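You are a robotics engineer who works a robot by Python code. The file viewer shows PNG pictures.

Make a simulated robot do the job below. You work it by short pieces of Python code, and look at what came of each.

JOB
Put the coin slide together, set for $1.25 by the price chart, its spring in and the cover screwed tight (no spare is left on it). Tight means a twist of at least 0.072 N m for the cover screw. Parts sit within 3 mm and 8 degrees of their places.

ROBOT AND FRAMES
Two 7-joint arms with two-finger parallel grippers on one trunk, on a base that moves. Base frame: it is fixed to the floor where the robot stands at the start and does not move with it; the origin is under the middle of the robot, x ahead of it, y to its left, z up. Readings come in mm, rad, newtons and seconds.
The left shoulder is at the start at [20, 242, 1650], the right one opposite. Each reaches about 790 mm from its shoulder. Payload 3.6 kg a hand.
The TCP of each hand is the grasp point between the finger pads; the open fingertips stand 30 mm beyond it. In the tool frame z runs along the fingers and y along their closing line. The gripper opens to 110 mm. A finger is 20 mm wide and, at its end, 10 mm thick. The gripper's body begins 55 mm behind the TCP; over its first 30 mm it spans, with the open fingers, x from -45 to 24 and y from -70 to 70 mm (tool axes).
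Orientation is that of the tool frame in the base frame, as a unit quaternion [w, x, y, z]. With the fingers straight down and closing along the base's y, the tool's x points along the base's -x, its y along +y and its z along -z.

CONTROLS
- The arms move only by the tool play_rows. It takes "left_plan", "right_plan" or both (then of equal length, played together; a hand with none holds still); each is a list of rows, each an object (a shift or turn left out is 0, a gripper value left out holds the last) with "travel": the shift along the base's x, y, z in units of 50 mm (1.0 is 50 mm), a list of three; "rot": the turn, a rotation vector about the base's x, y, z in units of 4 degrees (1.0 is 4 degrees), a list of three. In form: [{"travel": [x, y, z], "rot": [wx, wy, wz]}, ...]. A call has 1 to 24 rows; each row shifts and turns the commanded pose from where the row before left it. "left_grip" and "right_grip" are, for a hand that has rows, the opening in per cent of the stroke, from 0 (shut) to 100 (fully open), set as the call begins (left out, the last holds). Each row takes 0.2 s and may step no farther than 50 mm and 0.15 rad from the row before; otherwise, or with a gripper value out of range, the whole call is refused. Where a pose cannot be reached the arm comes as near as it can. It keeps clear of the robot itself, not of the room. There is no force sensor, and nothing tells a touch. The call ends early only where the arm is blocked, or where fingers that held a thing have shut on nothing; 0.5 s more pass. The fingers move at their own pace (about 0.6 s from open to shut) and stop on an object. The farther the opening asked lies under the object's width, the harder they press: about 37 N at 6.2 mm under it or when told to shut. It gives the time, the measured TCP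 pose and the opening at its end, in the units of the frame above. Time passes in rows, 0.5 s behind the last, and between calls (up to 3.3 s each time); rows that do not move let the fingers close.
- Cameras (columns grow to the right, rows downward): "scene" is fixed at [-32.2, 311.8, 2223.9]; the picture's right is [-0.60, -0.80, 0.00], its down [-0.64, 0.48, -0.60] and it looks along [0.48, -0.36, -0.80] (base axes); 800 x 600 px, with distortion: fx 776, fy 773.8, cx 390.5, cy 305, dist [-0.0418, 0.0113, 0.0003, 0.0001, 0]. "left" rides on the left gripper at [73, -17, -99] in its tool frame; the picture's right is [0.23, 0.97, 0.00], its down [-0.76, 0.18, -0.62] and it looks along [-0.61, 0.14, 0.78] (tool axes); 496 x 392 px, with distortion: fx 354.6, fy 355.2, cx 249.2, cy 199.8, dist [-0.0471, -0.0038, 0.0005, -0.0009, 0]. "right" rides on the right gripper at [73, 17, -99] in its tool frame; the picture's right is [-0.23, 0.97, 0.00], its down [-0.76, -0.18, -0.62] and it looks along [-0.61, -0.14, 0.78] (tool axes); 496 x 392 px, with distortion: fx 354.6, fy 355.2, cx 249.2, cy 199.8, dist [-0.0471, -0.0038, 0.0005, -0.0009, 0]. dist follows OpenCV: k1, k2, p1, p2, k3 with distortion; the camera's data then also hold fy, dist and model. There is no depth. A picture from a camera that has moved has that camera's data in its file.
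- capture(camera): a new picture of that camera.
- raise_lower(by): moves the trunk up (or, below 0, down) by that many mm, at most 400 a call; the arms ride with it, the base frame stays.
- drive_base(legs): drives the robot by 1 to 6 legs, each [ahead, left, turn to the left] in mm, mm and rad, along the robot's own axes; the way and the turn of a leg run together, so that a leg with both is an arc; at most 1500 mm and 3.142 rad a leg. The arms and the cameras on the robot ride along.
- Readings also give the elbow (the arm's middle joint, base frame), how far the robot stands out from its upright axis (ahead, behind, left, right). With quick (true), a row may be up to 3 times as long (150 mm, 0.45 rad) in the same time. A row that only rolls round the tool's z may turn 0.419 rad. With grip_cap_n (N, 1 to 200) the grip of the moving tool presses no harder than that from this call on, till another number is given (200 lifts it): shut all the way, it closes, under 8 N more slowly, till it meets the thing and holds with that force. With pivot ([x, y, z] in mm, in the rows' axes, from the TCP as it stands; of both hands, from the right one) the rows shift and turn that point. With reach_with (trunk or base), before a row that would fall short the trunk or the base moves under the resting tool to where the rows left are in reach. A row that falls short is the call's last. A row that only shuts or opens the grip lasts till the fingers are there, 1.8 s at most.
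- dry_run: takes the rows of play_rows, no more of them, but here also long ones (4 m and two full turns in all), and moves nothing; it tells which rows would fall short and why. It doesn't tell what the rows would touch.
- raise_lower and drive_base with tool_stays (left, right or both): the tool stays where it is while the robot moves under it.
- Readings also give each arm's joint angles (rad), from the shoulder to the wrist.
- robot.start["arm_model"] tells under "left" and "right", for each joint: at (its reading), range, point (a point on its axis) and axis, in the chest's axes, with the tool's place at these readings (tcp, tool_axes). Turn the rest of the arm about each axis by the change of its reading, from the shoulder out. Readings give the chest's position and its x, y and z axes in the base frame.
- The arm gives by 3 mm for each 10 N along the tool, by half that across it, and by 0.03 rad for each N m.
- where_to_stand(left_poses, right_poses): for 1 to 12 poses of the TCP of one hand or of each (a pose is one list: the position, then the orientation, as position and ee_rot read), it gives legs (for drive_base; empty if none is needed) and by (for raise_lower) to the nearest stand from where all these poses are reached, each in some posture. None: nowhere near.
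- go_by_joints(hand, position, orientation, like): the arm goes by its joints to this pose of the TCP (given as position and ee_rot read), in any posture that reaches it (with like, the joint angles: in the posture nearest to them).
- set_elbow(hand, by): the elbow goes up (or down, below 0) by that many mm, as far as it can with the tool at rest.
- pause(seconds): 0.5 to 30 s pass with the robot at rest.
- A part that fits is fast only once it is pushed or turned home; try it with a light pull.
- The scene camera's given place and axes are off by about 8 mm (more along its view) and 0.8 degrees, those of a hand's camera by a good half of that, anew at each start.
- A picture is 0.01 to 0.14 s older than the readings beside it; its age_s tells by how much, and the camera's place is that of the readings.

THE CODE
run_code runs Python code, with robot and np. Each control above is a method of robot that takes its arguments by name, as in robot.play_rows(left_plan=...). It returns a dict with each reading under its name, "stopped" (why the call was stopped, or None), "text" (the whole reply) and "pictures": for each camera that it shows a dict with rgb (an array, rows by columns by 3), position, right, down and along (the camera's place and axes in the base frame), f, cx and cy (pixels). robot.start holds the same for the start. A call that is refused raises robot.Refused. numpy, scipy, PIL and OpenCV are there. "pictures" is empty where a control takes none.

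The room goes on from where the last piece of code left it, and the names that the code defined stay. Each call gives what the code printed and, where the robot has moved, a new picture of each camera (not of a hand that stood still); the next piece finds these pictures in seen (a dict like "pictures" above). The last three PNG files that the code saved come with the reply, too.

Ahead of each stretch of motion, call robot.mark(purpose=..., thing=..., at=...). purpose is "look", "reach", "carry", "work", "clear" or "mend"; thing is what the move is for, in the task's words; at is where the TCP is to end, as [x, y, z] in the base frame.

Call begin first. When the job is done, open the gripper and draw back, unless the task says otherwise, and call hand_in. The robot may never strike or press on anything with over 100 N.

Request:
begin()

```text
The code runs in /workdir/runs/start0.
time_s: 0.0
left_position: [333.9, 101.9, 1118.9]
left_ee_rot: [0.0, 0.0, 1.0, 0.0]
left_gripper_width: 109.7
left_joint angles: [0.063, -0.066, -0.379, 1.478, 0.572, -1.897, 0.991]
left_elbow: [68.2, 206.4, 1342.5]
right_position: [359.3, -199.4, 1127.4]
right_ee_rot: [0.0, 0.0, 1.0, 0.0]
right_gripper_width: 110.2
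right_joint angles: [0.079, -0.021, -0.113, 1.508, 0.618, -1.939, 0.744]
right_elbow: [72.5, -229.4, 1340.6]
trunk travel left (down, up): [-763.0, 0.0]
robot x, y, heading: [1.2, 0.2, -0.003]
stands out: [419.0, 270.0, 298.0, 296.0]
chest position: [-0.5, 0.5, 1650.1]
chest axes: [[1.0, 0.0, 0.0008], [0.0, 1.0, 0.0], [-0.0008, 0.0, 1.0]]
at 0 s; pictures: scene, right, left
```

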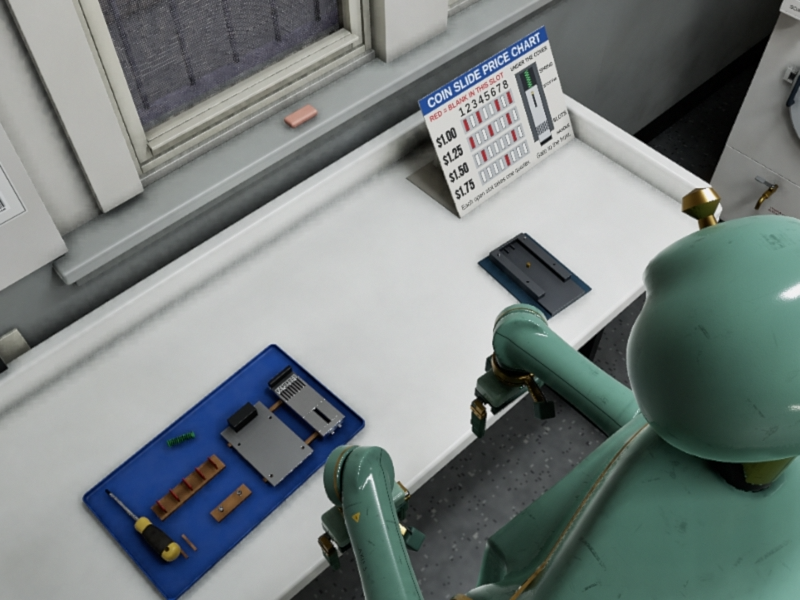

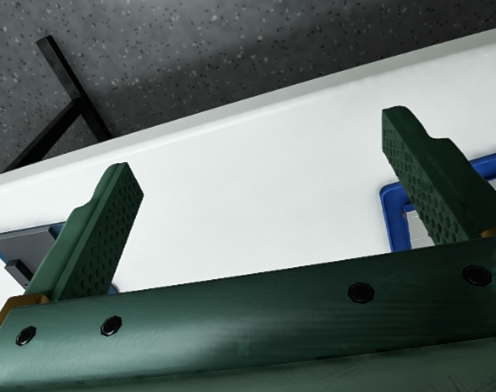

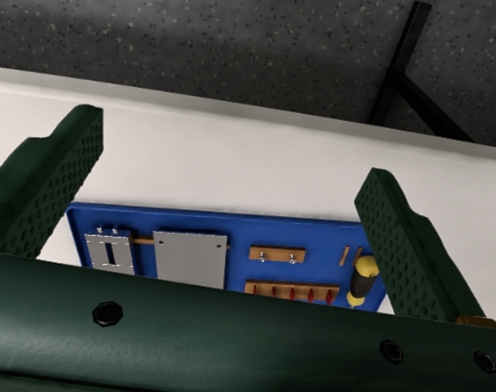

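```python
from PIL import Image
import cv2, json
S=robot.start
print(S.keys())
for k,v in S.items():
    if k not in('pictures',): print(k, v)
for k,p in S['pictures'].items():
    print(k,{a:b for a,b in p.items() if a!='rgb'})
def crop(img,box,scale,name):
    im=Image.fromarray(img).crop(box); im=im.resize((int(im.width*scale),int(im.height*scale)),Image.BICUBIC); im.save(name)
sc=S['pictures']['scene']['rgb']
crop(sc,(400,20,600,230),5,'chart.png')
crop(sc,(70,330,380,600),4,'tray.png')
crop(sc,(465,220,605,330),7,'base.png')
```

```text
dict_keys(['stopped', 'text', 'time_s', 'left_position', 'left_ee_rot', 'left_gripper_width', 'left_joint angles', 'left_elbow', 'right_position', 'right_ee_rot', 'right_gripper_width', 'right_joint angles', 'right_elbow', 'trunk travel left (down, up)', 'robot x, y, heading', 'stands out', 'chest position', 'chest axes', 'pictures', 'arm_model'])
stopped None
text time_s: 0.0
left_position: [333.9, 101.9, 1118.9]
left_ee_rot: [0.0, 0.0, 1.0, 0.0]
left_gripper_width: 109.7
left_joint angles: [0.063, -0.066, -0.379, 1.478, 0.572, -1.897, 0.991]
left_elbow: [68.2, 206.4, 1342.5]
right_position: [359.3, -199.4, 1127.4]
right_ee_rot: [0.0, 0.0, 1.0, 0.0]
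right_gripper_width: 110.2
right_joint angles: [0.079, -0.021, -0.113, 1.508, 0.618, -1.939, 0.744]
right_elbow: [72.5, -229.4, 1340.6]
trunk travel left (down, up): [-763.0, 0.0]
robot x, y, heading: [1.2, 0.2, -0.003]
stands out: [419.0, 270.0, 298.0, 296.0]
chest position: [-0.5, 0.5, 1650.1]
chest axes: [[1.0, 0.0, 0.0008], [0.0, 1.0, 0.0], [-0.0008, 0.0, 1.0]]
time_s 0.0
left_position [333.9, 101.9, 1118.9]
left_ee_rot [0.0, 0.0, 1.0, 0.0]
left_gripper_width 109.7
left_joint angles [0.063, -0.066, -0.379, 1.478, 0.572, -1.897, 0.991]
left_elbow [68.2, 206.4, 1342.5]
right_position [359.3, -199.4, 1127.4]
right_ee_rot [0.0, 0.0, 1.0, 0.0]
right_gripper_width 110.2
right_joint angles [0.079, -0.021, -0.113, 1.508, 0.618, -1.939, 0.744]
right_elbow [72.5, -229.4, 1340.6]
trunk travel left (down, up) [-763.0, 0.0]
robot x, y, heading [1.2, 0.2, -0.003]
stands out [419.0, 270.0, 298.0, 296.0]
chest position [-0.5, 0.5, 1650.1]
chest axes [[1.0, 0.0, 0.0008], [0.0, 1.0, 0.0], [-0.0008, 0.0, 1.0]]
arm_model {'left': {'at': [0.06213, -0.06562, -0.37874, 1.47847, 0.5716, -1.8977, 0.99205], 'range': [[-1.15192, 2.96706], [-0.40143, 2.56563], [-2.56563, 2.56563], [0.03491, 2.51327], [-2.86234, 2.86234], [-2.86234, 2.86234], [-3.00197, 3.00197]], 'point': [[19.6, 173.7, 0.3], [19.6, 241.8, 0.2], [25.4, 235.6, -93.0], [66.0, 210.5, -308.1], [150.8, 175.2, -338.1], [332.5, 102.1, -340.1], [332.4, 102.1, -395.1]], 'axis': [[0.0, -1.0, 0.0], [0.9981, 0.0, 0.0623], [-0.0622, 0.0656, 0.9959], [-0.3728, -0.9271, 0.0378], [-0.9276, 0.3734, 0.0101], [-0.7245, -0.4737, 0.5007], [0.0007, -0.0001, 1.0]], 'slides': [False, False, False, False, False, False, False], 'tcp': [332.3, 102.1, -530.1], 'tool_axes': [[-1.0, -0.0001, 0.0008], [0.0, 1.0, 0.0001], [-0.0007, 0.0001, -1.0]]}, 'right': {'at':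 [0.07906, -0.02077, -0.1131, 1.50866, 0.61854, -1.93889, 0.74403], 'range': [[-1.15192, 2.96706], [-0.40143, 2.56563], [-2.56563, 2.56563], [0.03491, 2.51327], [-2.86234, 2.86234], [-2.86234, 2.86234], [-3.00197, 3.00197]], 'point': [[19.6, -173.6, 0.3], [19.6, -241.7, 0.3], [27.0, -239.7, -93.0], [73.2, -231.9, -308.3], [165.2, -221.0, -335.7], [359.8, -198.7, -332.0], [359.7, -198.7, -387.0]], 'axis': [[0.0, -1.0, 0.0], [-0.9969, 0.0, -0.0792], [0.0792, 0.0207, -0.9966], [0.1141, -0.9934, -0.0115], [0.9933, 0.1139, 0.0189], [0.5861, -0.6371, -0.5007], [-0.0008, 0.0001, -1.0]], 'slides': [False, False, False, False, False, False, False], 'tcp': [359.6, -198.7, -522.0], 'tool_axes': [[-1.0, -0.0001, 0.0008], [-0.0001, 1.0, 0.0001], [-0.0008, 0.0001, -1.0]]}}
scene {'position': array([ -32.2,  311.8, 2223.9]), 'right': array([-0.6022, -0.7983,  0.    ]), 'down': array([-0.6365,  0.4801, -0.6036]), 'along': array([ 0.4819, -0.3635, -0.7973]), 'f': 776.0, 'cx': 390.5, 'cy': 305.0, 'fy': 773.8, 'dist': array([-0.0418,  0.0113,  0.0003,  0.0001,  0.    ]), 'model': 'radial', 'age_s': 0.097}
right {'position': array([ 288.5, -182.4, 1226.2]), 'right': array([ 2.274e-01,  9.738e-01, -3.000e-04]), 'down': array([ 0.7606, -0.1775,  0.6245]), 'along': array([ 0.608 , -0.1422, -0.781 ]), 'f': 354.6, 'cx': 249.2, 'cy': 199.8, 'fy': 355.2, 'dist': array([-0.0471, -0.0038,  0.0005, -0.0009,  0.    ]), 'model': 'radial', 'age_s': 0.102}
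left {'position': array([ 259.5,   83.1, 1218.6]), 'right': array([-0.2285,  0.9735, -0.0017]), 'down': array([0.7617, 0.1798, 0.6224]), 'along': array([ 0.6062,  0.1409, -0.7827]), 'f': 354.6, 'cx': 249.2, 'cy': 199.8, 'fy': 355.2, 'dist': array([-0.0471, -0.0038,  0.0005, -0.0009,  0.    ]), 'model': 'radial', 'age_s': 0.107}
at 0 s; pictures: chart.png, tray.png, base.png
```

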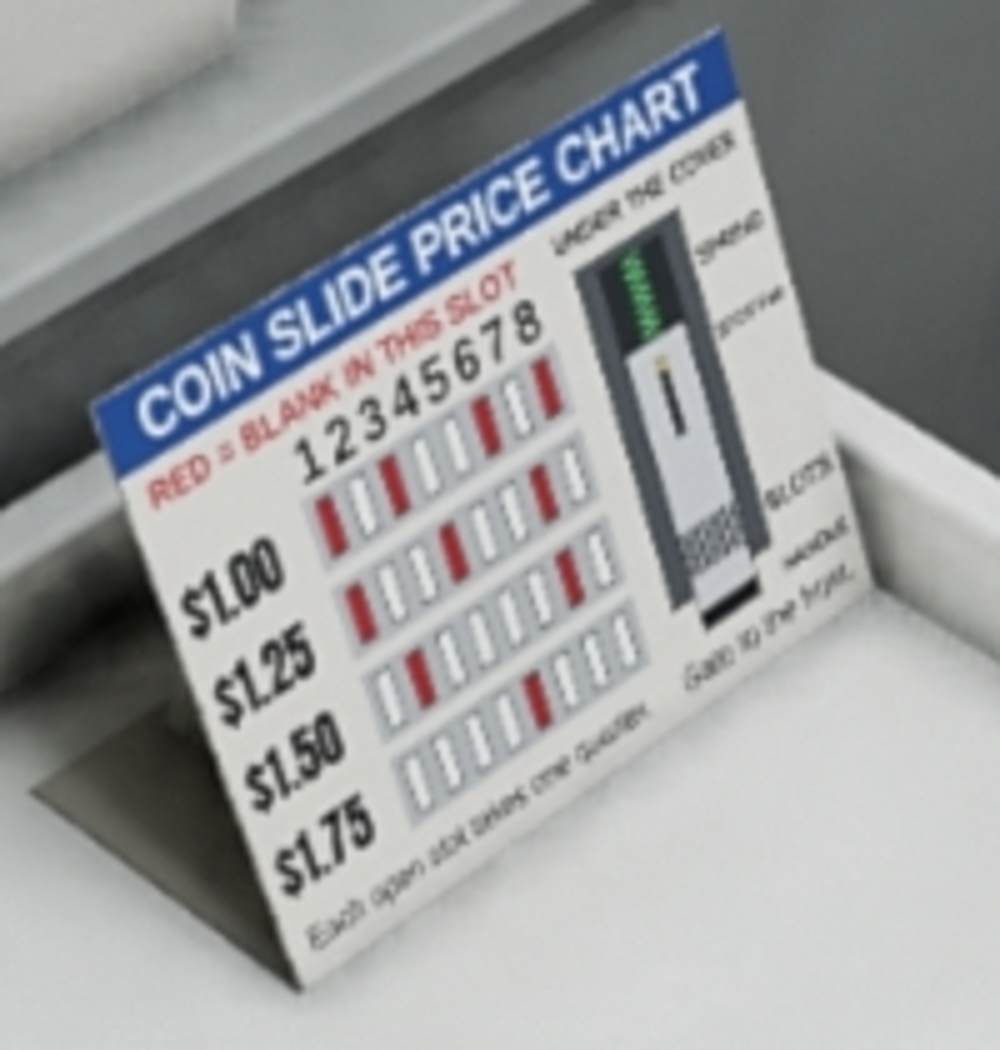

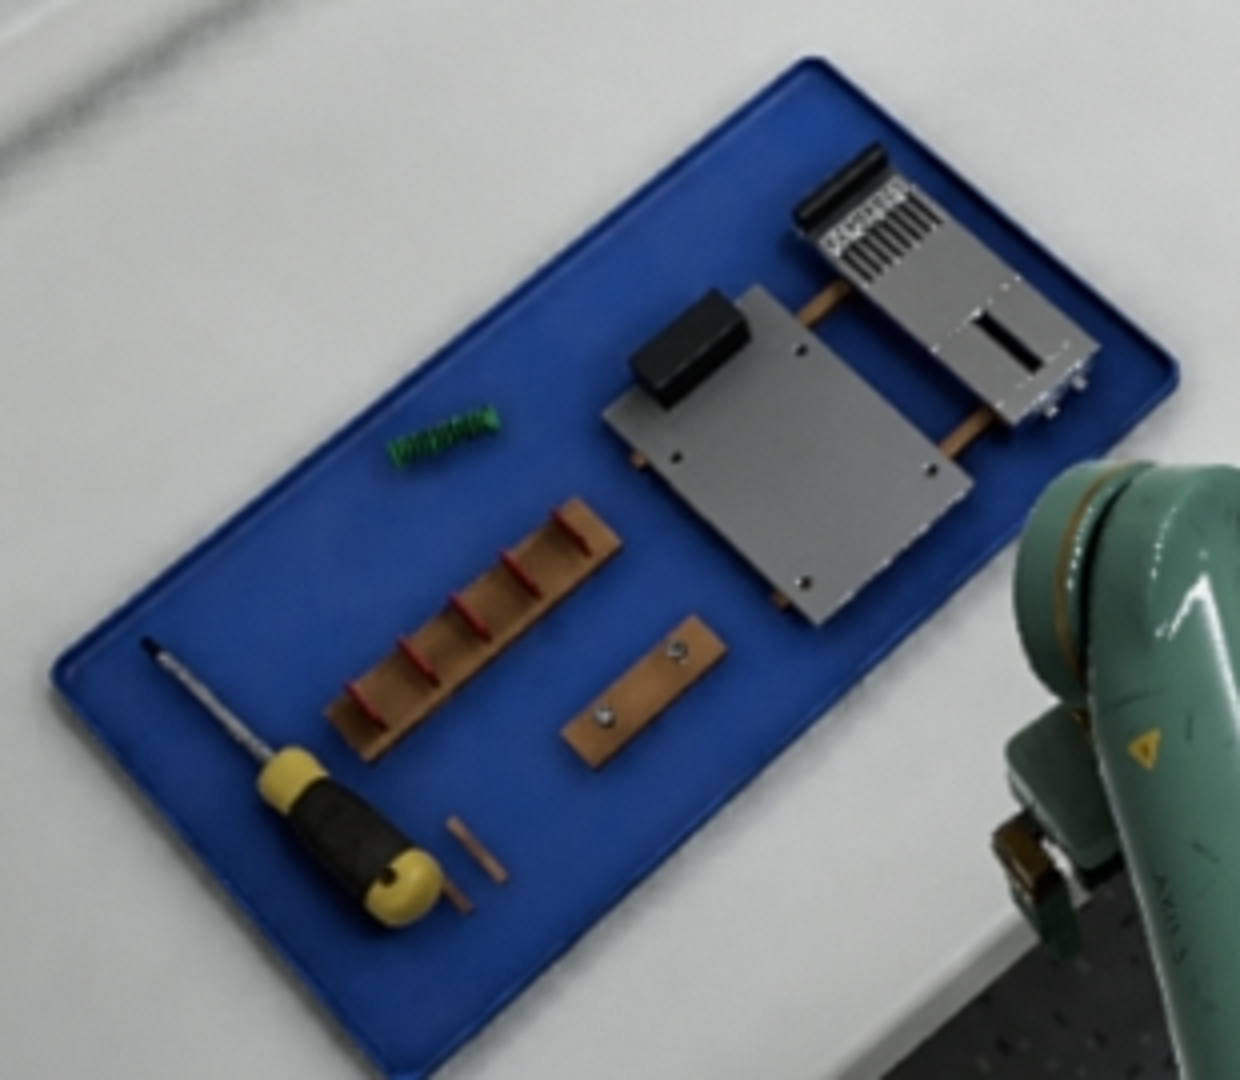

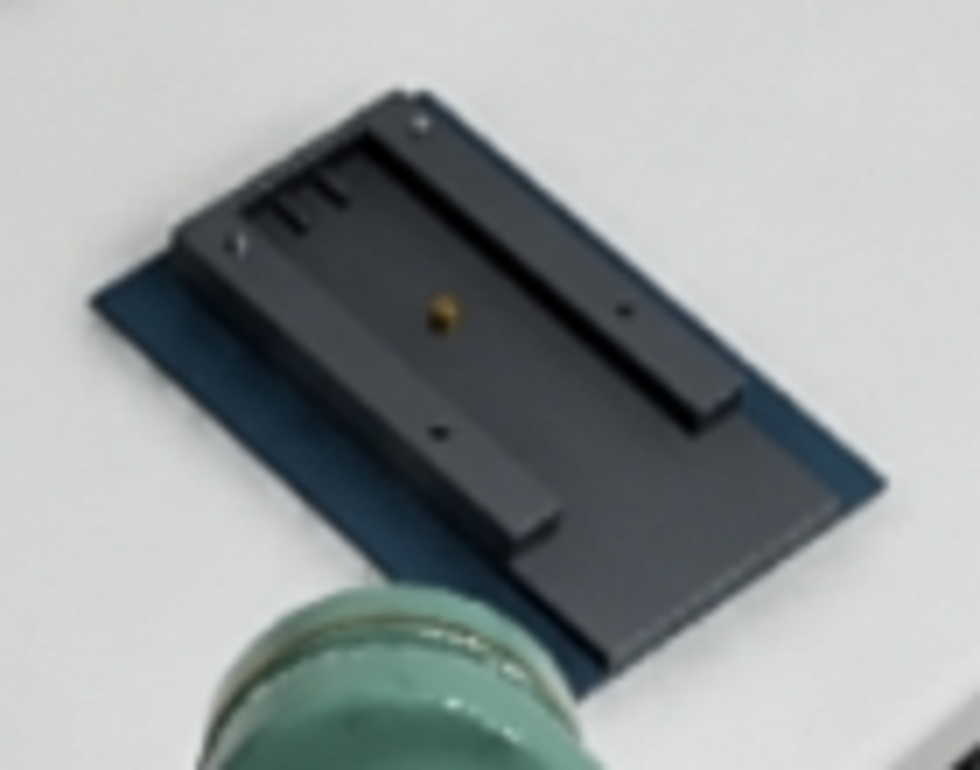

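```python
def avg(cam,n=6):
    ps=[robot.capture(camera=cam)['pictures'][cam] for _ in range(n)]
    p=dict(ps[-1]); p['rgb']=np.mean([q['rgb'].astype(float) for q in ps],0).round().astype(np.uint8); return p
P0={c:avg(c,8) for c in('scene','left','right')}
sc=P0['scene']['rgb']
src=np.float32([[400+91/5,20+400/5],[400+722/5,20+26/5],[400+878/5,20+587/5],[400+303/5,20+992/5]])-0.5
dst=np.float32([[0,0],[1400,0],[1400,1000],[0,1000]])
H=cv2.getPerspectiveTransform(src,dst)
Image.fromarray(cv2.warpPerspective(sc,H,(1400,1000),flags=cv2.INTER_CUBIC)).save('chart.png')
crop(P0['left']['rgb'],(60,180,400,320),4,'l.png')
crop(P0['right']['rgb'],(0,0,496,392),2.5,'r.png')
```

```text
at 0 s; pictures: chart.png, l.png, r.png
```

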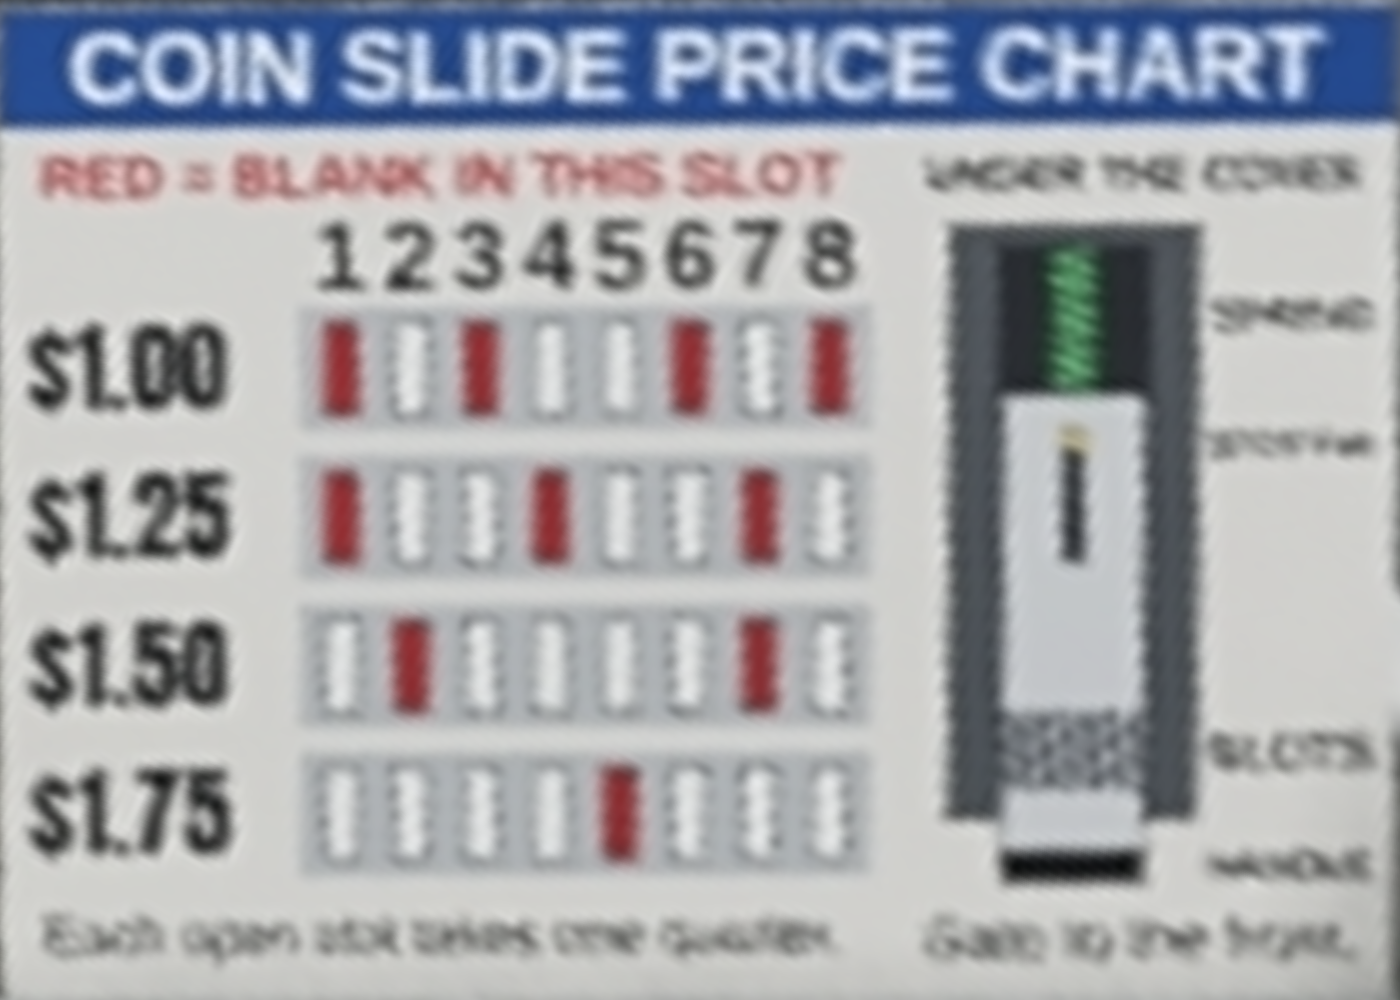

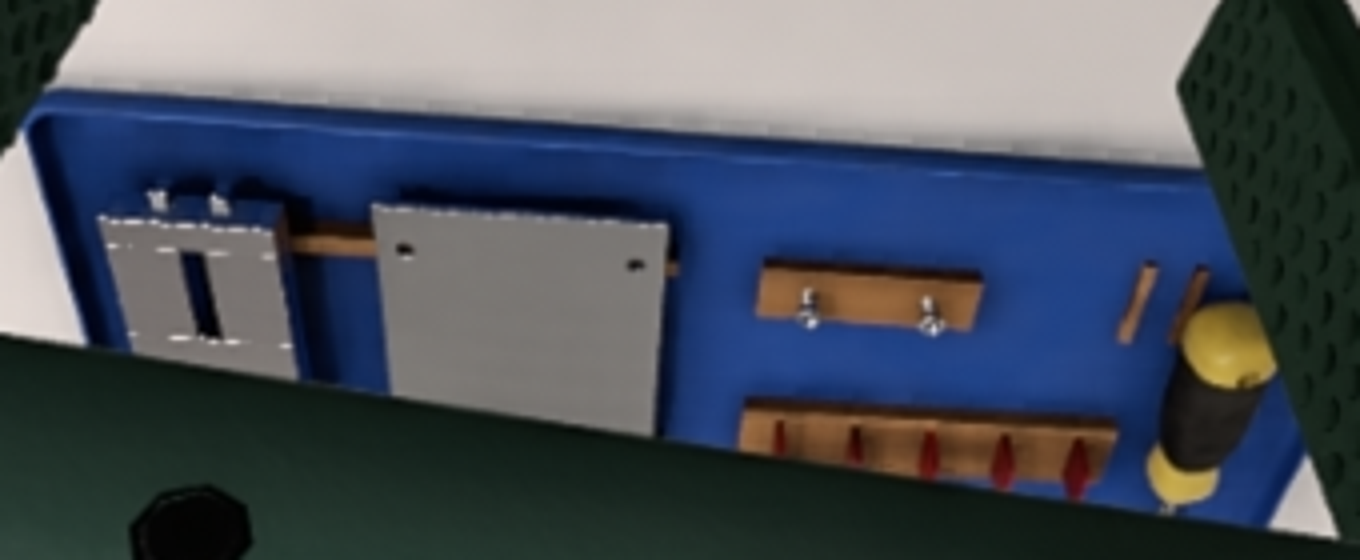

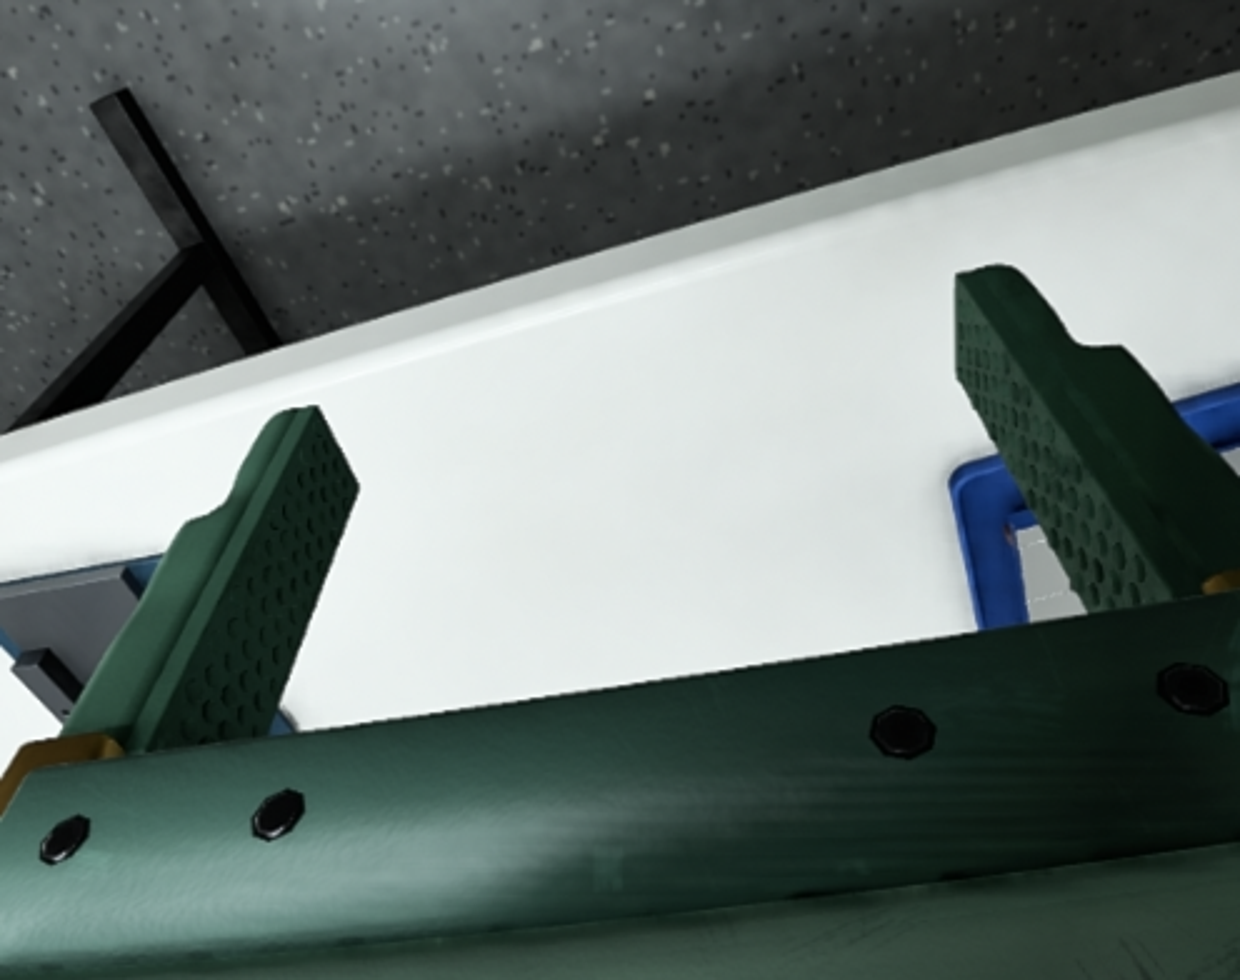

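```python
from scipy.spatial.transform import Rotation as Rot
def Kof(p): return np.array([[p['f'],0,p['cx']],[0,p.get('fy',p['f']),p['cy']],[0,0,1]])
def Rof(p):
    R=np.array([p['right'],p['down'],p['along']]).T
    u,s,vt=np.linalg.svd(R); return u@vt
def ray(p,uv):
    n=cv2.undistortPoints(np.array([[uv]],float),Kof(p),np.array(p['dist'],float))[0,0]
    d=Rof(p)@np.array([n[0],n[1],1.]); return np.array(p['position'],float),d/np.linalg.norm(d)
def onz(p,uv,z):
    o,d=ray(p,uv); return o+d*(z-o[2])/d[2]
def proj(p,X):
    X=np.atleast_2d(np.array(X,float)); c=(X-p['position'])@Rof(p)
    return cv2.projectPoints(c,np.zeros(3),np.zeros(3),Kof(p),np.array(p['dist'],float))[0][:,0]
def tri(obs):
    A=np.zeros((3,3));b=np.zeros(3);rs=[ray(p,uv) for p,uv in obs]
    for o,d in rs:
        M=np.eye(3)-np.outer(d,d);A+=M;b+=M@o
    X=np.linalg.solve(A,b)
    return X,[round(float(np.linalg.norm(np.cross(X-o,d))),2) for o,d in rs]
np.set_printoptions(precision=2,suppress=True,linewidth=150)
ts=lambda u,v:(70+u/4-.5,330+v/4-.5)
tl=lambda u,v:(60+u/4-.5,180+v/4-.5)
for n,a,b in [('cover hole R',ts(931,469),tl(404,249)),('cover hole L',ts(805,582),tl(635,264)),('cover cR',ts(973,483),tl(372,205)),('cover cL',ts(818,626),tl(668,224)),('screw1',ts(677,651),tl(808,318)),('screw2',ts(603,716),tl(932,324)),('slide cR',ts(1100,347),tl(100,215)),('slide cL',ts(1012,421),tl(273,230)),('tray',ts(1178,372),tl(32,100)),('stick',ts(503,880),tl(1150,264))]:
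    print(n,*tri([(P0['scene'],a),(P0['left'],b)]))
tb=lambda u,v:(465+u/7-.5,220+v/7-.5)
tr=lambda u,v:(u/2.5-.5,v/2.5-.5)
print('base c',*tri([(P0['scene'],tb(612,662)),(P0['right'],tr(122,570))]))
print('tray',*tri([(P0['scene'],ts(1178,372)),(P0['right'],tr(953,468))]))
print('tray',*tri([(P0['left'],tl(32,100)),(P0['right'],tr(953,468))]))
def ortho(p,z,x0,x1,y0,y1,res,name=None,grid=10):
    # top view: up = +x, left = +y
    xs=np.arange(x1,x0,-res);ys=np.arange(y1,y0,-res)
    G=np.stack(np.meshgrid(xs,ys,indexing='ij'),-1).reshape(-1,2)
    c=(np.c_[G,np.full(len(G),z)]-p['position'])@Rof(p)
    x=c[:,0]/c[:,2];y=c[:,1]/c[:,2];r2=x*x+y*y;k1,k2,p1,p2,k3=p['dist']
    g=1+k1*r2+k2*r2*r2
    u=(x*g+2*p1*x*y+p2*(r2+2*x*x))*p['f']+p['cx'];v=(y*g+p1*(r2+2*y*y)+2*p2*x*y)*p['fy']+p['cy']
    bad=(c[:,2]<=0)|(r2>1.5);u[bad]=-10
    im=cv2.remap(p['rgb'],u.reshape(len(xs),-1).astype(np.float32),v.reshape(len(xs),-1).astype(np.float32),cv2.INTER_CUBIC)
    if grid:
        ov=im.copy()
        for x in np.arange(np.ceil(x0/grid)*grid,x1,grid):
            r=int(round((x1-x)/res));cv2.line(ov,(0,r),(im.shape[1],r),(255,255,0),1)
        for y in np.arange(np.ceil(y0/grid)*grid,y1,grid):
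            r=int(round((y1-y)/res));cv2.line(ov,(r,0),(r,im.shape[0]),(255,255,0),1)
        im=cv2.addWeighted(im,.8,ov,.2,0)
        for x in np.arange(np.ceil(x0/grid)*grid,x1,grid):
            cv2.putText(im,str(int(x)),(2,int(round((x1-x)/res))+4),0,.42,(255,80,0),1)
        for y in np.arange(np.ceil(y0/grid)*grid,y1,grid):
            cv2.putText(im,str(int(y)),(int(round((y1-y)/res))-14,12),0,.42,(255,80,0),1)
    if name: Image.fromarray(im).save(name)
    return im
```

```text
cover hole R [600.07  44.45 899.13] [1.71, 1.71]
cover hole L [587.28 119.86 899.97] [1.09, 1.09]
cover cR [581.42  33.25 900.65] [1.95, 1.95]
cover cL [564.18 126.68 902.91] [1.5, 1.5]
screw1 [595.15 181.9  900.94] [4.33, 4.33]
screw2 [590.44 223.92 898.09] [5.14, 5.14]
slide cR [606.83 -53.72 898.98] [4.64, 4.64]
slide cL [595.75   2.76 904.36] [3.37, 3.37]
tray [584.77 -82.54 875.06] [5.18, 5.18]
stick [561.95 295.8  878.63] [7.42, 7.42]
base c [ 591.83 -605.47  803.28] [11.45, 11.45]
tray [578.95 -84.74 878.71] [2.89, 2.89]
tray [588.   -79.93 868.45] [2.99, 2.99]
at 0 s; pictures: none, as the robot has not moved
```

```python
print('base c',*tri([(P0['scene'],tb(612,662)),(P0['right'],tr(122,570))]))
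print('rail',*tri([(P0['scene'],tb(742,385)),(P0['right'],tr(12,668))]))
ortho(P0['scene'],895,500,860,-120,400,0.4,'o1.png',20)
ortho(P0['scene'],890,440,860,-760,-380,0.35,'o2.png',20)
ortho(P0['scene'],870,300,1200,-1000,600,1.2,'o3.png',50)
```

```text
base c [ 591.83 -605.47  803.28] [11.45, 11.45]
rail [ 635.06 -703.97  833.01] [9.24, 9.24]
at 0 s; pictures: o1.png, o2.png, o3.png
```

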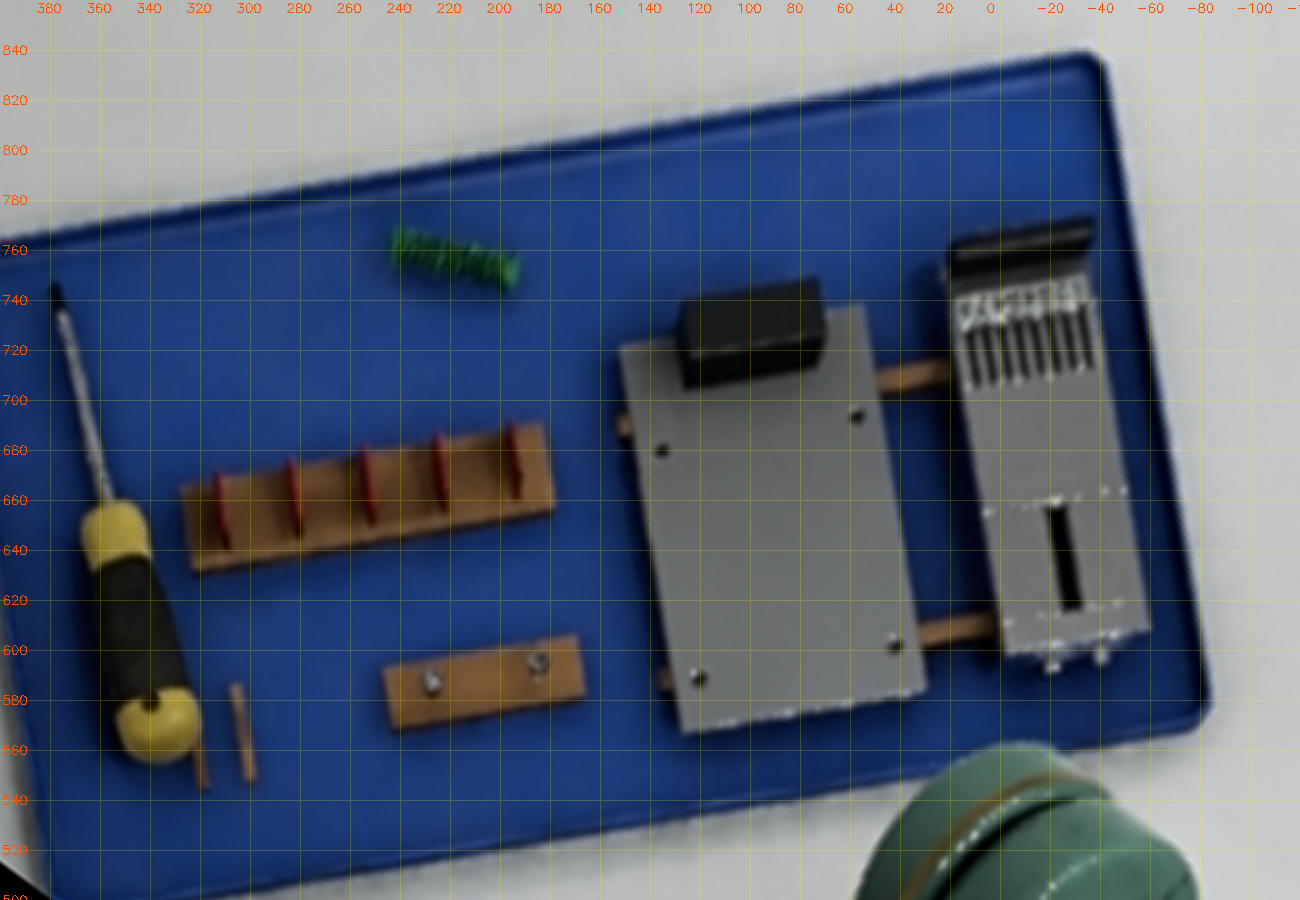

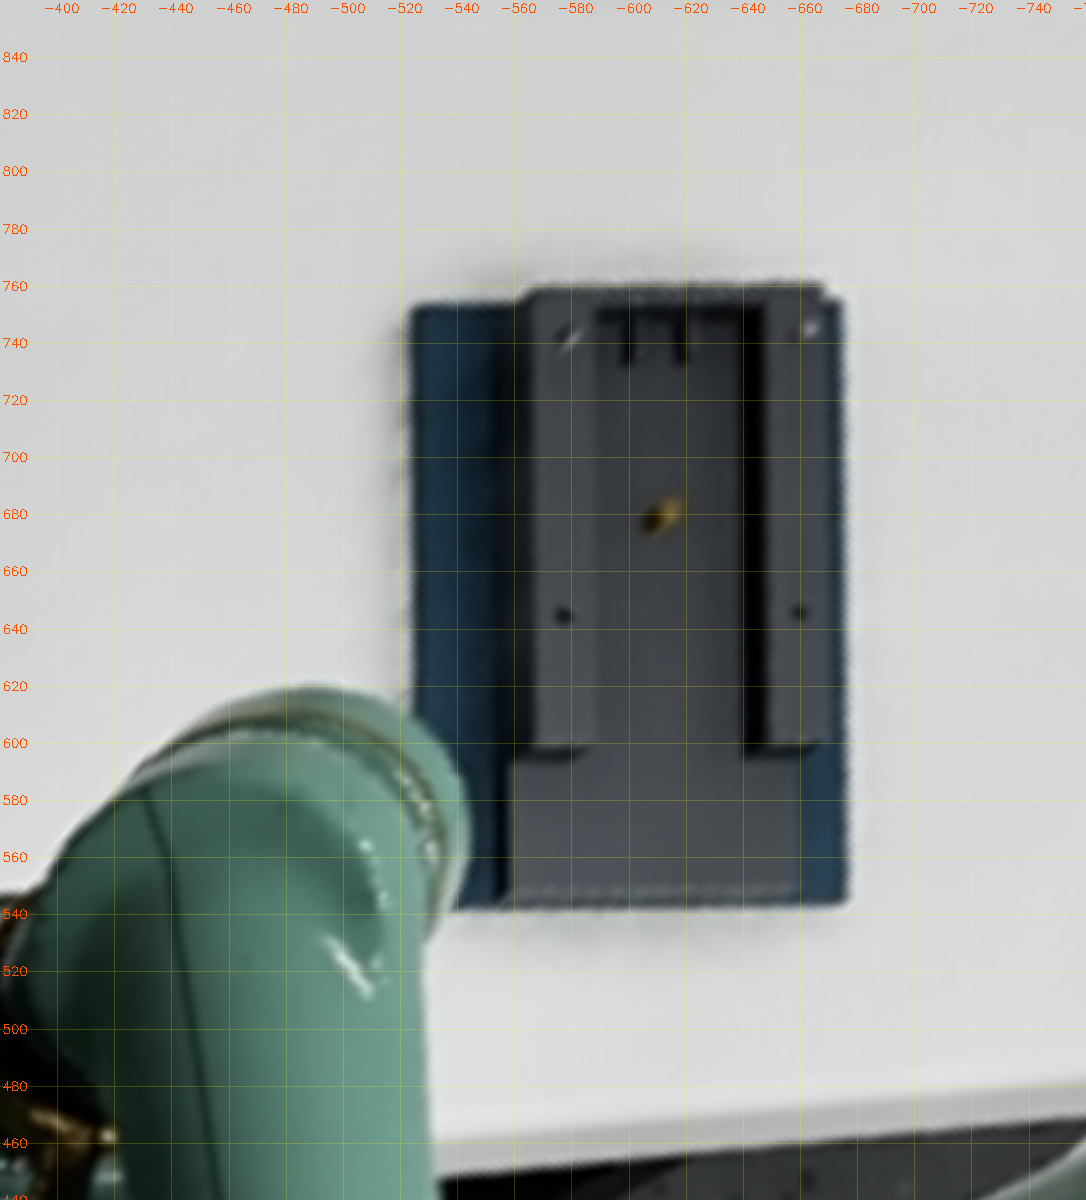

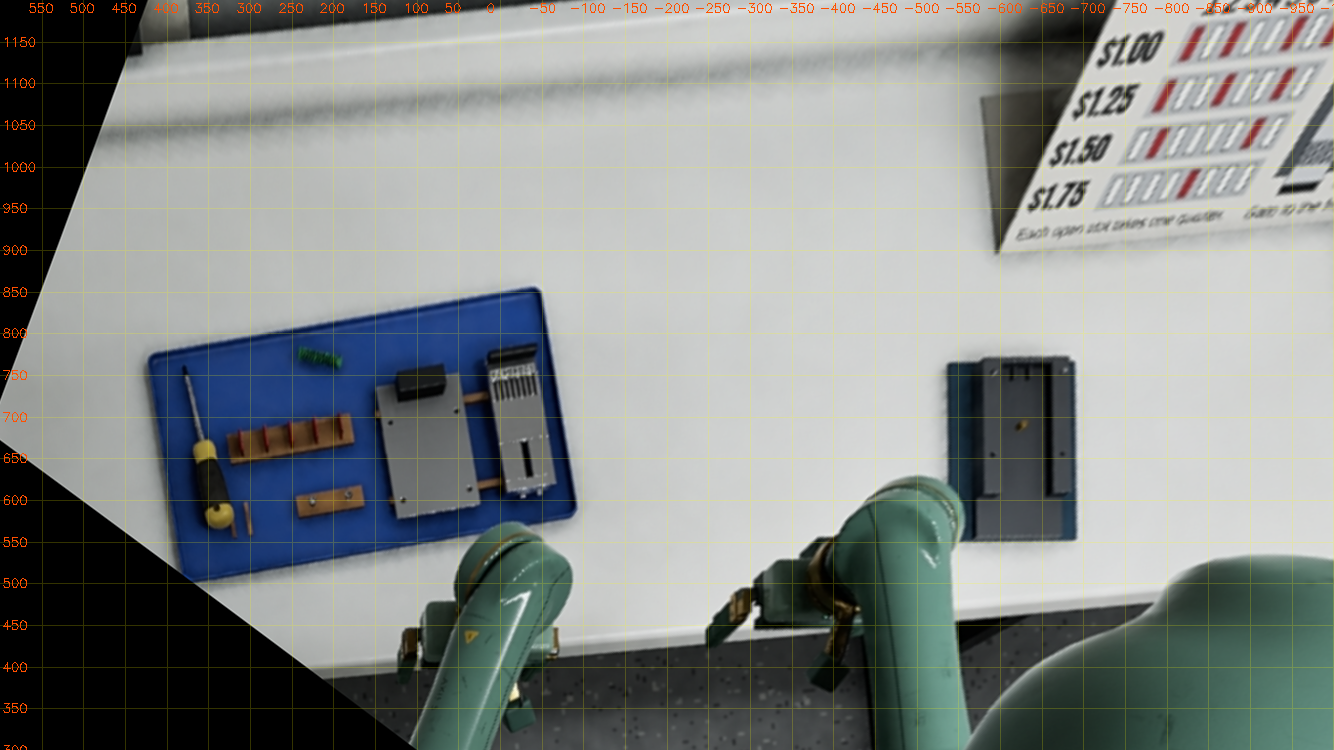

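```python
def Rdown(yaw,pitch=0,roll=0):
    # fingers down; yaw (deg) about base z; pitch about the tool's y
    return Rot.from_euler('z',yaw,degrees=True)*Rot.from_quat([0,1,0,0])*Rot.from_euler('y',pitch,degrees=True)*Rot.from_euler('x',roll,degrees=True)
def q_of(R): x,y,z,w=R.as_quat(); return [float(w),float(x),float(y),float(z)]
def R_of(q): return Rot.from_quat([q[1],q[2],q[3],q[0]])
def pose(p,yaw=0,pitch=0): return [float(a) for a in p]+q_of(Rdown(yaw,pitch))
def wts(**k):
    try:
        r=robot.where_to_stand(**k); print(r['text'] if isinstance(r,dict) else r)
    except Exception as e: print('ERR',e)
wts(right_poses=[pose([730,-10,915])])
wts(right_poses=[pose([730,-10,915]),pose([570,-615,915]),pose([720,-615,915])])
wts(right_poses=[pose([670,250,915]),pose([570,-615,915]),pose([720,-615,915])])
wts(left_poses=[pose([670,250,915]),pose([570,-615,915]),pose([720,-615,915])])
wts(left_poses=[pose([760,220,905]),pose([620,350,905])],right_poses=[pose([570,-615,915]),pose([720,-615,915])])
wts(left_poses=[pose([760,220,905]),pose([620,350,905])],right_poses=[pose([730,-10,915]),pose([670,195,915])])
print(robot.dry_run(right_plan=[{'travel':[6,3,-4]}])['text'])
print([a for a in dir(robot) if not a.startswith('_')])
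```

```text
legs: [[225.0, 150.0, 0.0]]
by: -400.0
legs: [[300.0, -75.0, 0.0]]
by: -500.0
legs: [[225.0, -150.0, 0.0], [0.0, 0.0, 1.047]]
by: -500.0
legs: [[300.0, -375.0, 0.0], [0.0, 0.0, -0.524]]
by: -500.0
legs: [[225.0, -150.0, 0.0]]
by: -500.0
legs: [[225.0, 150.0, 0.0]]
by: -500.0
right hand would fall short: row 1 (row 1: the arm is stretched; short by 260.0 mm and 0.0 rad; the last pose is in reach with the trunk moved by -550.0 mm; with reach_with the robot looks for a place from which the rows are in reach)
['Refused', 'start']
at 0 s; pictures: scene
```

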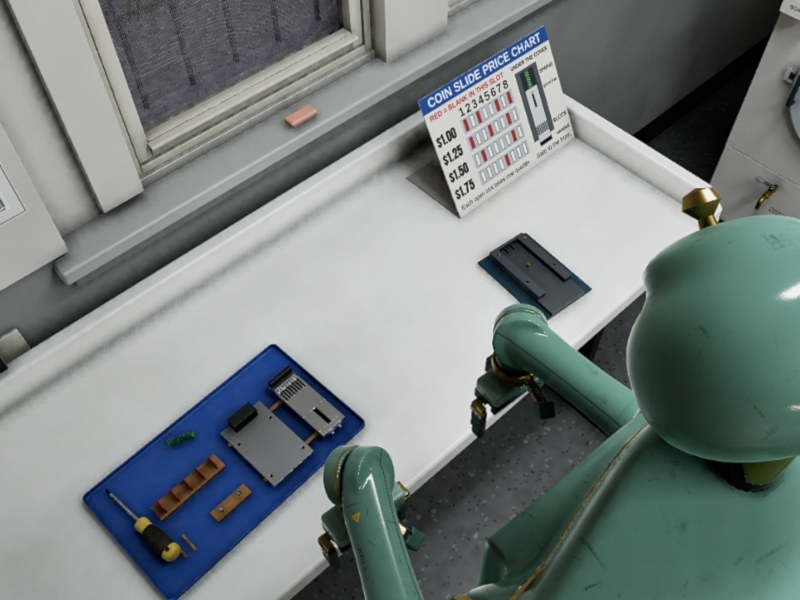

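```python
from scipy.optimize import least_squares
AM=robot.start['arm_model']
def fk(h,q,pts=False):
    m=AM[h];R=np.eye(3);t=np.zeros(3);P=[]
    for i in range(7):
        a=np.array(m['axis'][i]);a=a/np.linalg.norm(a);p=np.array(m['point'][i])
        P.append(R@p+t)
        Ri=cv2.Rodrigues(a*(q[i]-m['at'][i]))[0]
        t=R@(p-Ri@p)+t;R=R@Ri
    T=R@np.array(m['tcp'])+t;A=R@np.array(m['tool_axes']).T
    return (T,A,P) if pts else (T,A)
def chest(bx,by,hd,z): return np.array([bx,by,z],float),Rot.from_euler('z',hd,degrees=True).as_matrix()
def ik(h,C,p,R,q0,w=0.5):
    cp,cR=C;pl=cR.T@(np.array(p)-cp);Rl=cR.T@R.as_matrix();rg=np.array(AM[h]['range'])
    q0=np.clip(q0,rg[:,0]+.03,rg[:,1]-.03)
    def f(q):
        T,A=fk(h,q);return np.r_[T-pl,200*cv2.Rodrigues(A@Rl.T)[0].ravel(),w*(q-q0)]
    s=least_squares(f,q0,bounds=(rg[:,0]+.02,rg[:,1]-.02),max_nfev=60)
    P=fk(h,s.x,True)[2]
    return s.x,np.linalg.norm(s.fun[:6]),cR@P[3]+cp
for q4 in(0.035,.1,.2,.4,.6,.8,1,2.5):
    q=np.array(AM['right']['at']);q[3]=q4;P=fk('right',q,True)[2];print(q4,np.linalg.norm(P[5]-P[1]))
tg={'slide':([722,-12,915],-171),'blank1':([672,195,920],9),'blank3':([662,255,920],9),'screw':([587,226,920],9),'cover':([722,98,935],-171),'spring':([755,218,905],79),
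'pslide':([575,-615,915],0),'pspring':([722,-615,915],0),'pcover':([610,-615,935],0),'pscrew':([645,-660,935],0),'drive':([645,-660,1070],0)}
for st in[(225,20,25,1280),(225,20,35,1280),(250,20,30,1280),(200,0,35,1280)]:
    C=chest(*st);sh=C[1]@np.array([19.6,-241.7,0])+C[0]
    print(st,sh,{k:int(np.linalg.norm(np.array(p)+[0,0,190]-sh)) for k,(p,y) in tg.items()})
crop(P0['scene']['rgb'],(400,180,800,600),2.5,'body.png')
```

```text
0.035 600.9558062477366
0.1 602.1942387179564
0.2 602.8593101102437
0.4 599.6781584826821
0.6 590.5148528755757
0.8 575.4614085977715
1 554.6690535097507
2.5 245.63804343020576
(225, 20, 25, 1280) [ 344.91 -190.77 1280.  ] {'slide': 452, 'blank1': 533, 'blank3': 572, 'screw': 511, 'cover': 499, 'spring': 607, 'pslide': 513, 'pspring': 593, 'pcover': 523, 'pscrew': 578, 'drive': 557}
(225, 20, 35, 1280) [ 379.69 -166.75 1280.  ] {'slide': 414, 'blank1': 495, 'blank3': 535, 'screw': 475, 'cover': 459, 'spring': 568, 'pslide': 519, 'pspring': 590, 'pcover': 527, 'pscrew': 581, 'drive': 560}
(250, 20, 30, 1280) [ 387.82 -179.52 1280.  ] {'slide': 412, 'blank1': 499, 'blank3': 541, 'screw': 482, 'cover': 461, 'spring': 571, 'pslide': 505, 'pspring': 576, 'pcover': 512, 'pscrew': 566, 'drive': 545}
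(200, 0, 35, 1280) [ 354.69 -186.75 1280.  ] {'slide': 442, 'blank1': 524, 'blank3': 564, 'screw': 503, 'cover': 489, 'spring': 598, 'pslide': 512, 'pspring': 590, 'pcover': 522, 'pscrew': 576, 'drive': 555}
at 0 s; pictures: body.png
```

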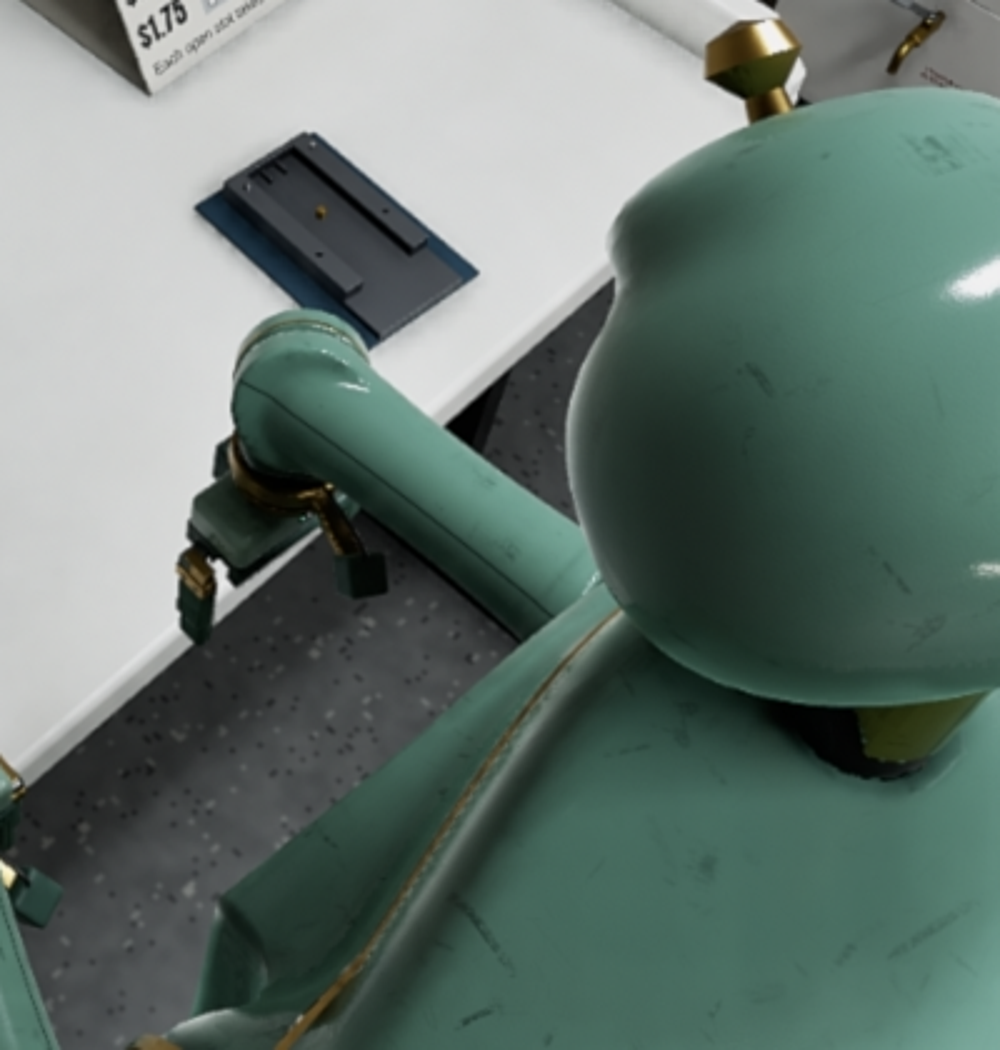

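```python
robot.mark(purpose='reach',thing='coin slide parts on the tray',at=[359,-199,1060])
r=robot.raise_lower(by=-70)
r=robot.raise_lower(by=-270,tool_stays='both');print(r['text'])
```

```text
time_s: 1.9
left_position: [334.1, 102.7, 1048.6]
left_ee_rot: [0.0, 0.0, 1.0, 0.0]
left_gripper_width: 109.7
left_joint angles: [0.063, -0.065, -0.379, 1.48, 0.572, -1.899, 0.993]
left_elbow: [66.7, 209.9, 1270.0]
left hand out of reach, approached as far as the arm can: row 1
right_position: [360.5, -198.2, 1058.4]
right_ee_rot: [0.0, 0.0, 1.0, 0.0]
right_gripper_width: 110.2
right_joint angles: [0.079, -0.021, -0.115, 1.513, 0.62, -1.941, 0.747]
right_elbow: [72.4, -231.9, 1273.0]
trunk travel left (down, up): [-690.0, 73.0]
robot x, y, heading: [1.2, 0.2, -0.003]
stands out: [419.0, 270.0, 298.0, 296.0]
chest position: [0.4, -0.5, 1579.4]
chest axes: [[1.0, 0.0, -0.0015], [0.0, 1.0, 0.0], [0.0015, 0.0, 1.0]]
at 2 s; pictures: scene, right, left
```

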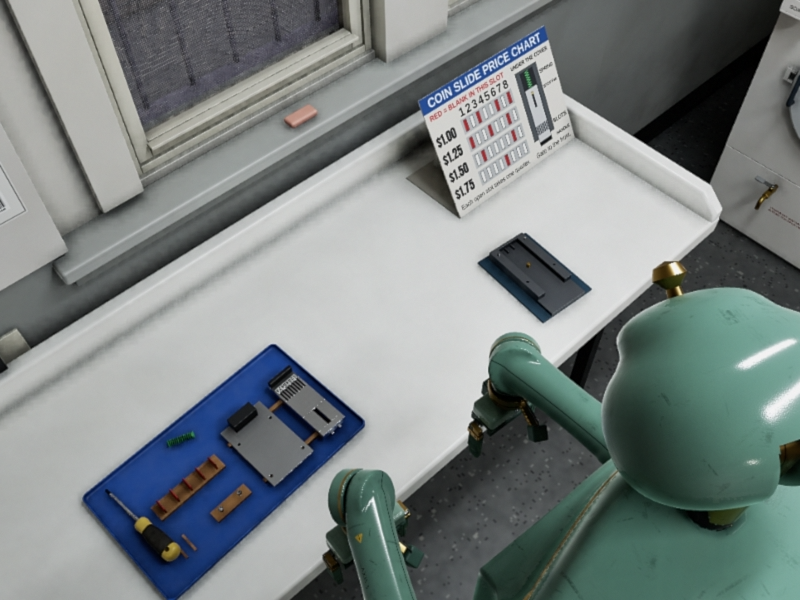

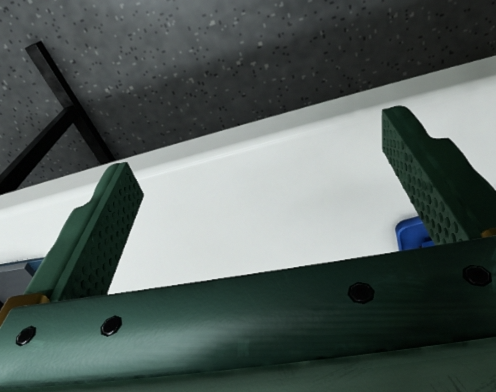

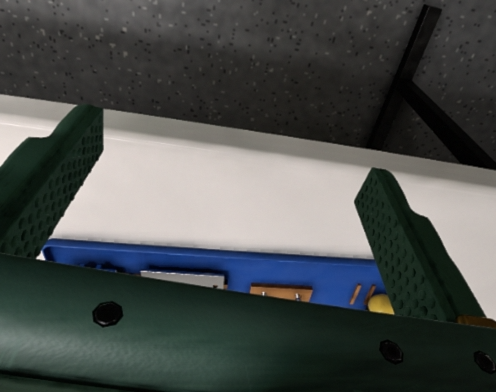

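```python
cmd={};last={'r':r};LOG=[]
def sync(r,hs=('left','right')):
    for h in hs: cmd[h]=(np.array(r[h+'_position'],float),R_of(r[h+'_ee_rot']))
    last['r']=r
sync(r)
def path_rows(h,wps,step=40,ang=0.13,n=None,ease=True):
    # wps: list of (pos,R); rows along the polyline, eased at both ends
    P=[cmd[h]]
    for p,R in wps: P.append((np.array(P[-1][0] if p is None else p,float),P[-1][1] if R is None else R))
    L=np.array([max(np.linalg.norm(b[0]-a[0])/step,(b[1]*a[1].inv()).magnitude()/ang,1e-6) for a,b in zip(P,P[1:])])
    tot=L.sum();cum=np.r_[0,np.cumsum(L)]
    if n is None: n=max(1,int(np.ceil(tot+(1 if ease and tot>1.5 else 0))))
    w=np.ones(n)
    if ease and n>=3: w[0]=w[-1]=.5
    s=np.r_[0,np.cumsum(w)]/w.sum()*tot
    out=[]
    for v in s:
        i=min(np.searchsorted(cum,v,side='right')-1,len(L)-1);t=(v-cum[i])/L[i];a,b=P[i],P[i+1]
        out.append((a[0]+t*(b[0]-a[0]),Rot.from_rotvec(t*(b[1]*a[1].inv()).as_rotvec())*a[1]))
    rows=[{'travel':[float(x) for x in (b[0]-a[0])/50],'rot':[float(x) for x in np.degrees((b[1]*a[1].inv()).as_rotvec())/4]} for a,b in zip(out,out[1:])]
    return rows,out
def brief(r,hs):
    for h in hs:
        e=(R_of(r[h+'_ee_rot'])*cmd[h][1].inv()).as_rotvec()
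        print(h,'pos',r[h+'_position'],'cmd',cmd[h][0],'roterr',np.degrees(e),'w',r[h+'_gripper_width'],'q',r[h+'_joint angles'],'elbow',r[h+'_elbow'])
    for l in r['text'].split('\n'):
        if not l.startswith(('left_','right_','time_s','trunk travel','robot x','stands out','chest ')): print('  !!',l)
    if r['stopped']: print('STOPPED',r['stopped'])
def move(left=None,right=None,lg=None,rg=None,dry=False,step=40,ang=0.13,n=None,ease=True,quiet=False,**kw):
    W={h:w for h,w in(('left',left),('right',right)) if w is not None}
    if n is None: n=max(len(path_rows(h,w,step,ang,None,ease)[0]) for h,w in W.items())
    pl={h:path_rows(h,w,step,ang,n,ease) for h,w in W.items()}
    if dry:
        if n>24: pl={h:path_rows(h,w,step,ang,24,False) for h,w in W.items()}
        print(n,robot.dry_run(**{h+'_plan':v[0] for h,v in pl.items()})['text']);return
    k=int(np.ceil(n/24));ed=np.linspace(0,n,k+1).round().astype(int)
    for a,b in zip(ed,ed[1:]):
        args={h+'_plan':v[0][a:b] for h,v in pl.items()}
        if a==0:
            if lg is not None: args['left_grip']=lg/1.1
            if rg is not None: args['right_grip']=rg/1.1
        r=robot.play_rows(**args,**kw);last['r']=r
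        for h,v in pl.items(): cmd[h]=v[1][b]
        LOG.append(({h:cmd[h] for h in cmd},{k:v for k,v in r.items() if k!='pictures'}))
        bad=r['stopped'] or 'out of reach' in r['text'] or 'short' in r['text']
        if bad:
            brief(r,W);sync(r,W);raise RuntimeError('fell short')
    if not quiet: brief(r,W)
    return r
LW=[([470,150,1330],Rdown(0))];RW=[([490,-170,1330],Rdown(0))]
move(left=LW,right=RW,dry=True)
C=chest(0,0,0,1580)
for h,w in(('left',LW),('right',RW)): print(ik(h,C,*w[0],np.array(r[h+'_joint angles'])))
```

```text
9 every row is in reach
(array([ 0.62, -0.38,  0.1 ,  1.59,  0.82, -2.84,  1.15]), np.float64(32.72808912889806), array([ 212.52,  128.43, 1360.83]))
(array([ 0.72, -0.38,  0.22,  1.48,  0.76, -2.84,  1.08]), np.float64(20.916797037766703), array([ 233.91, -131.43, 1380.02]))
at 2 s; pictures: scene
```

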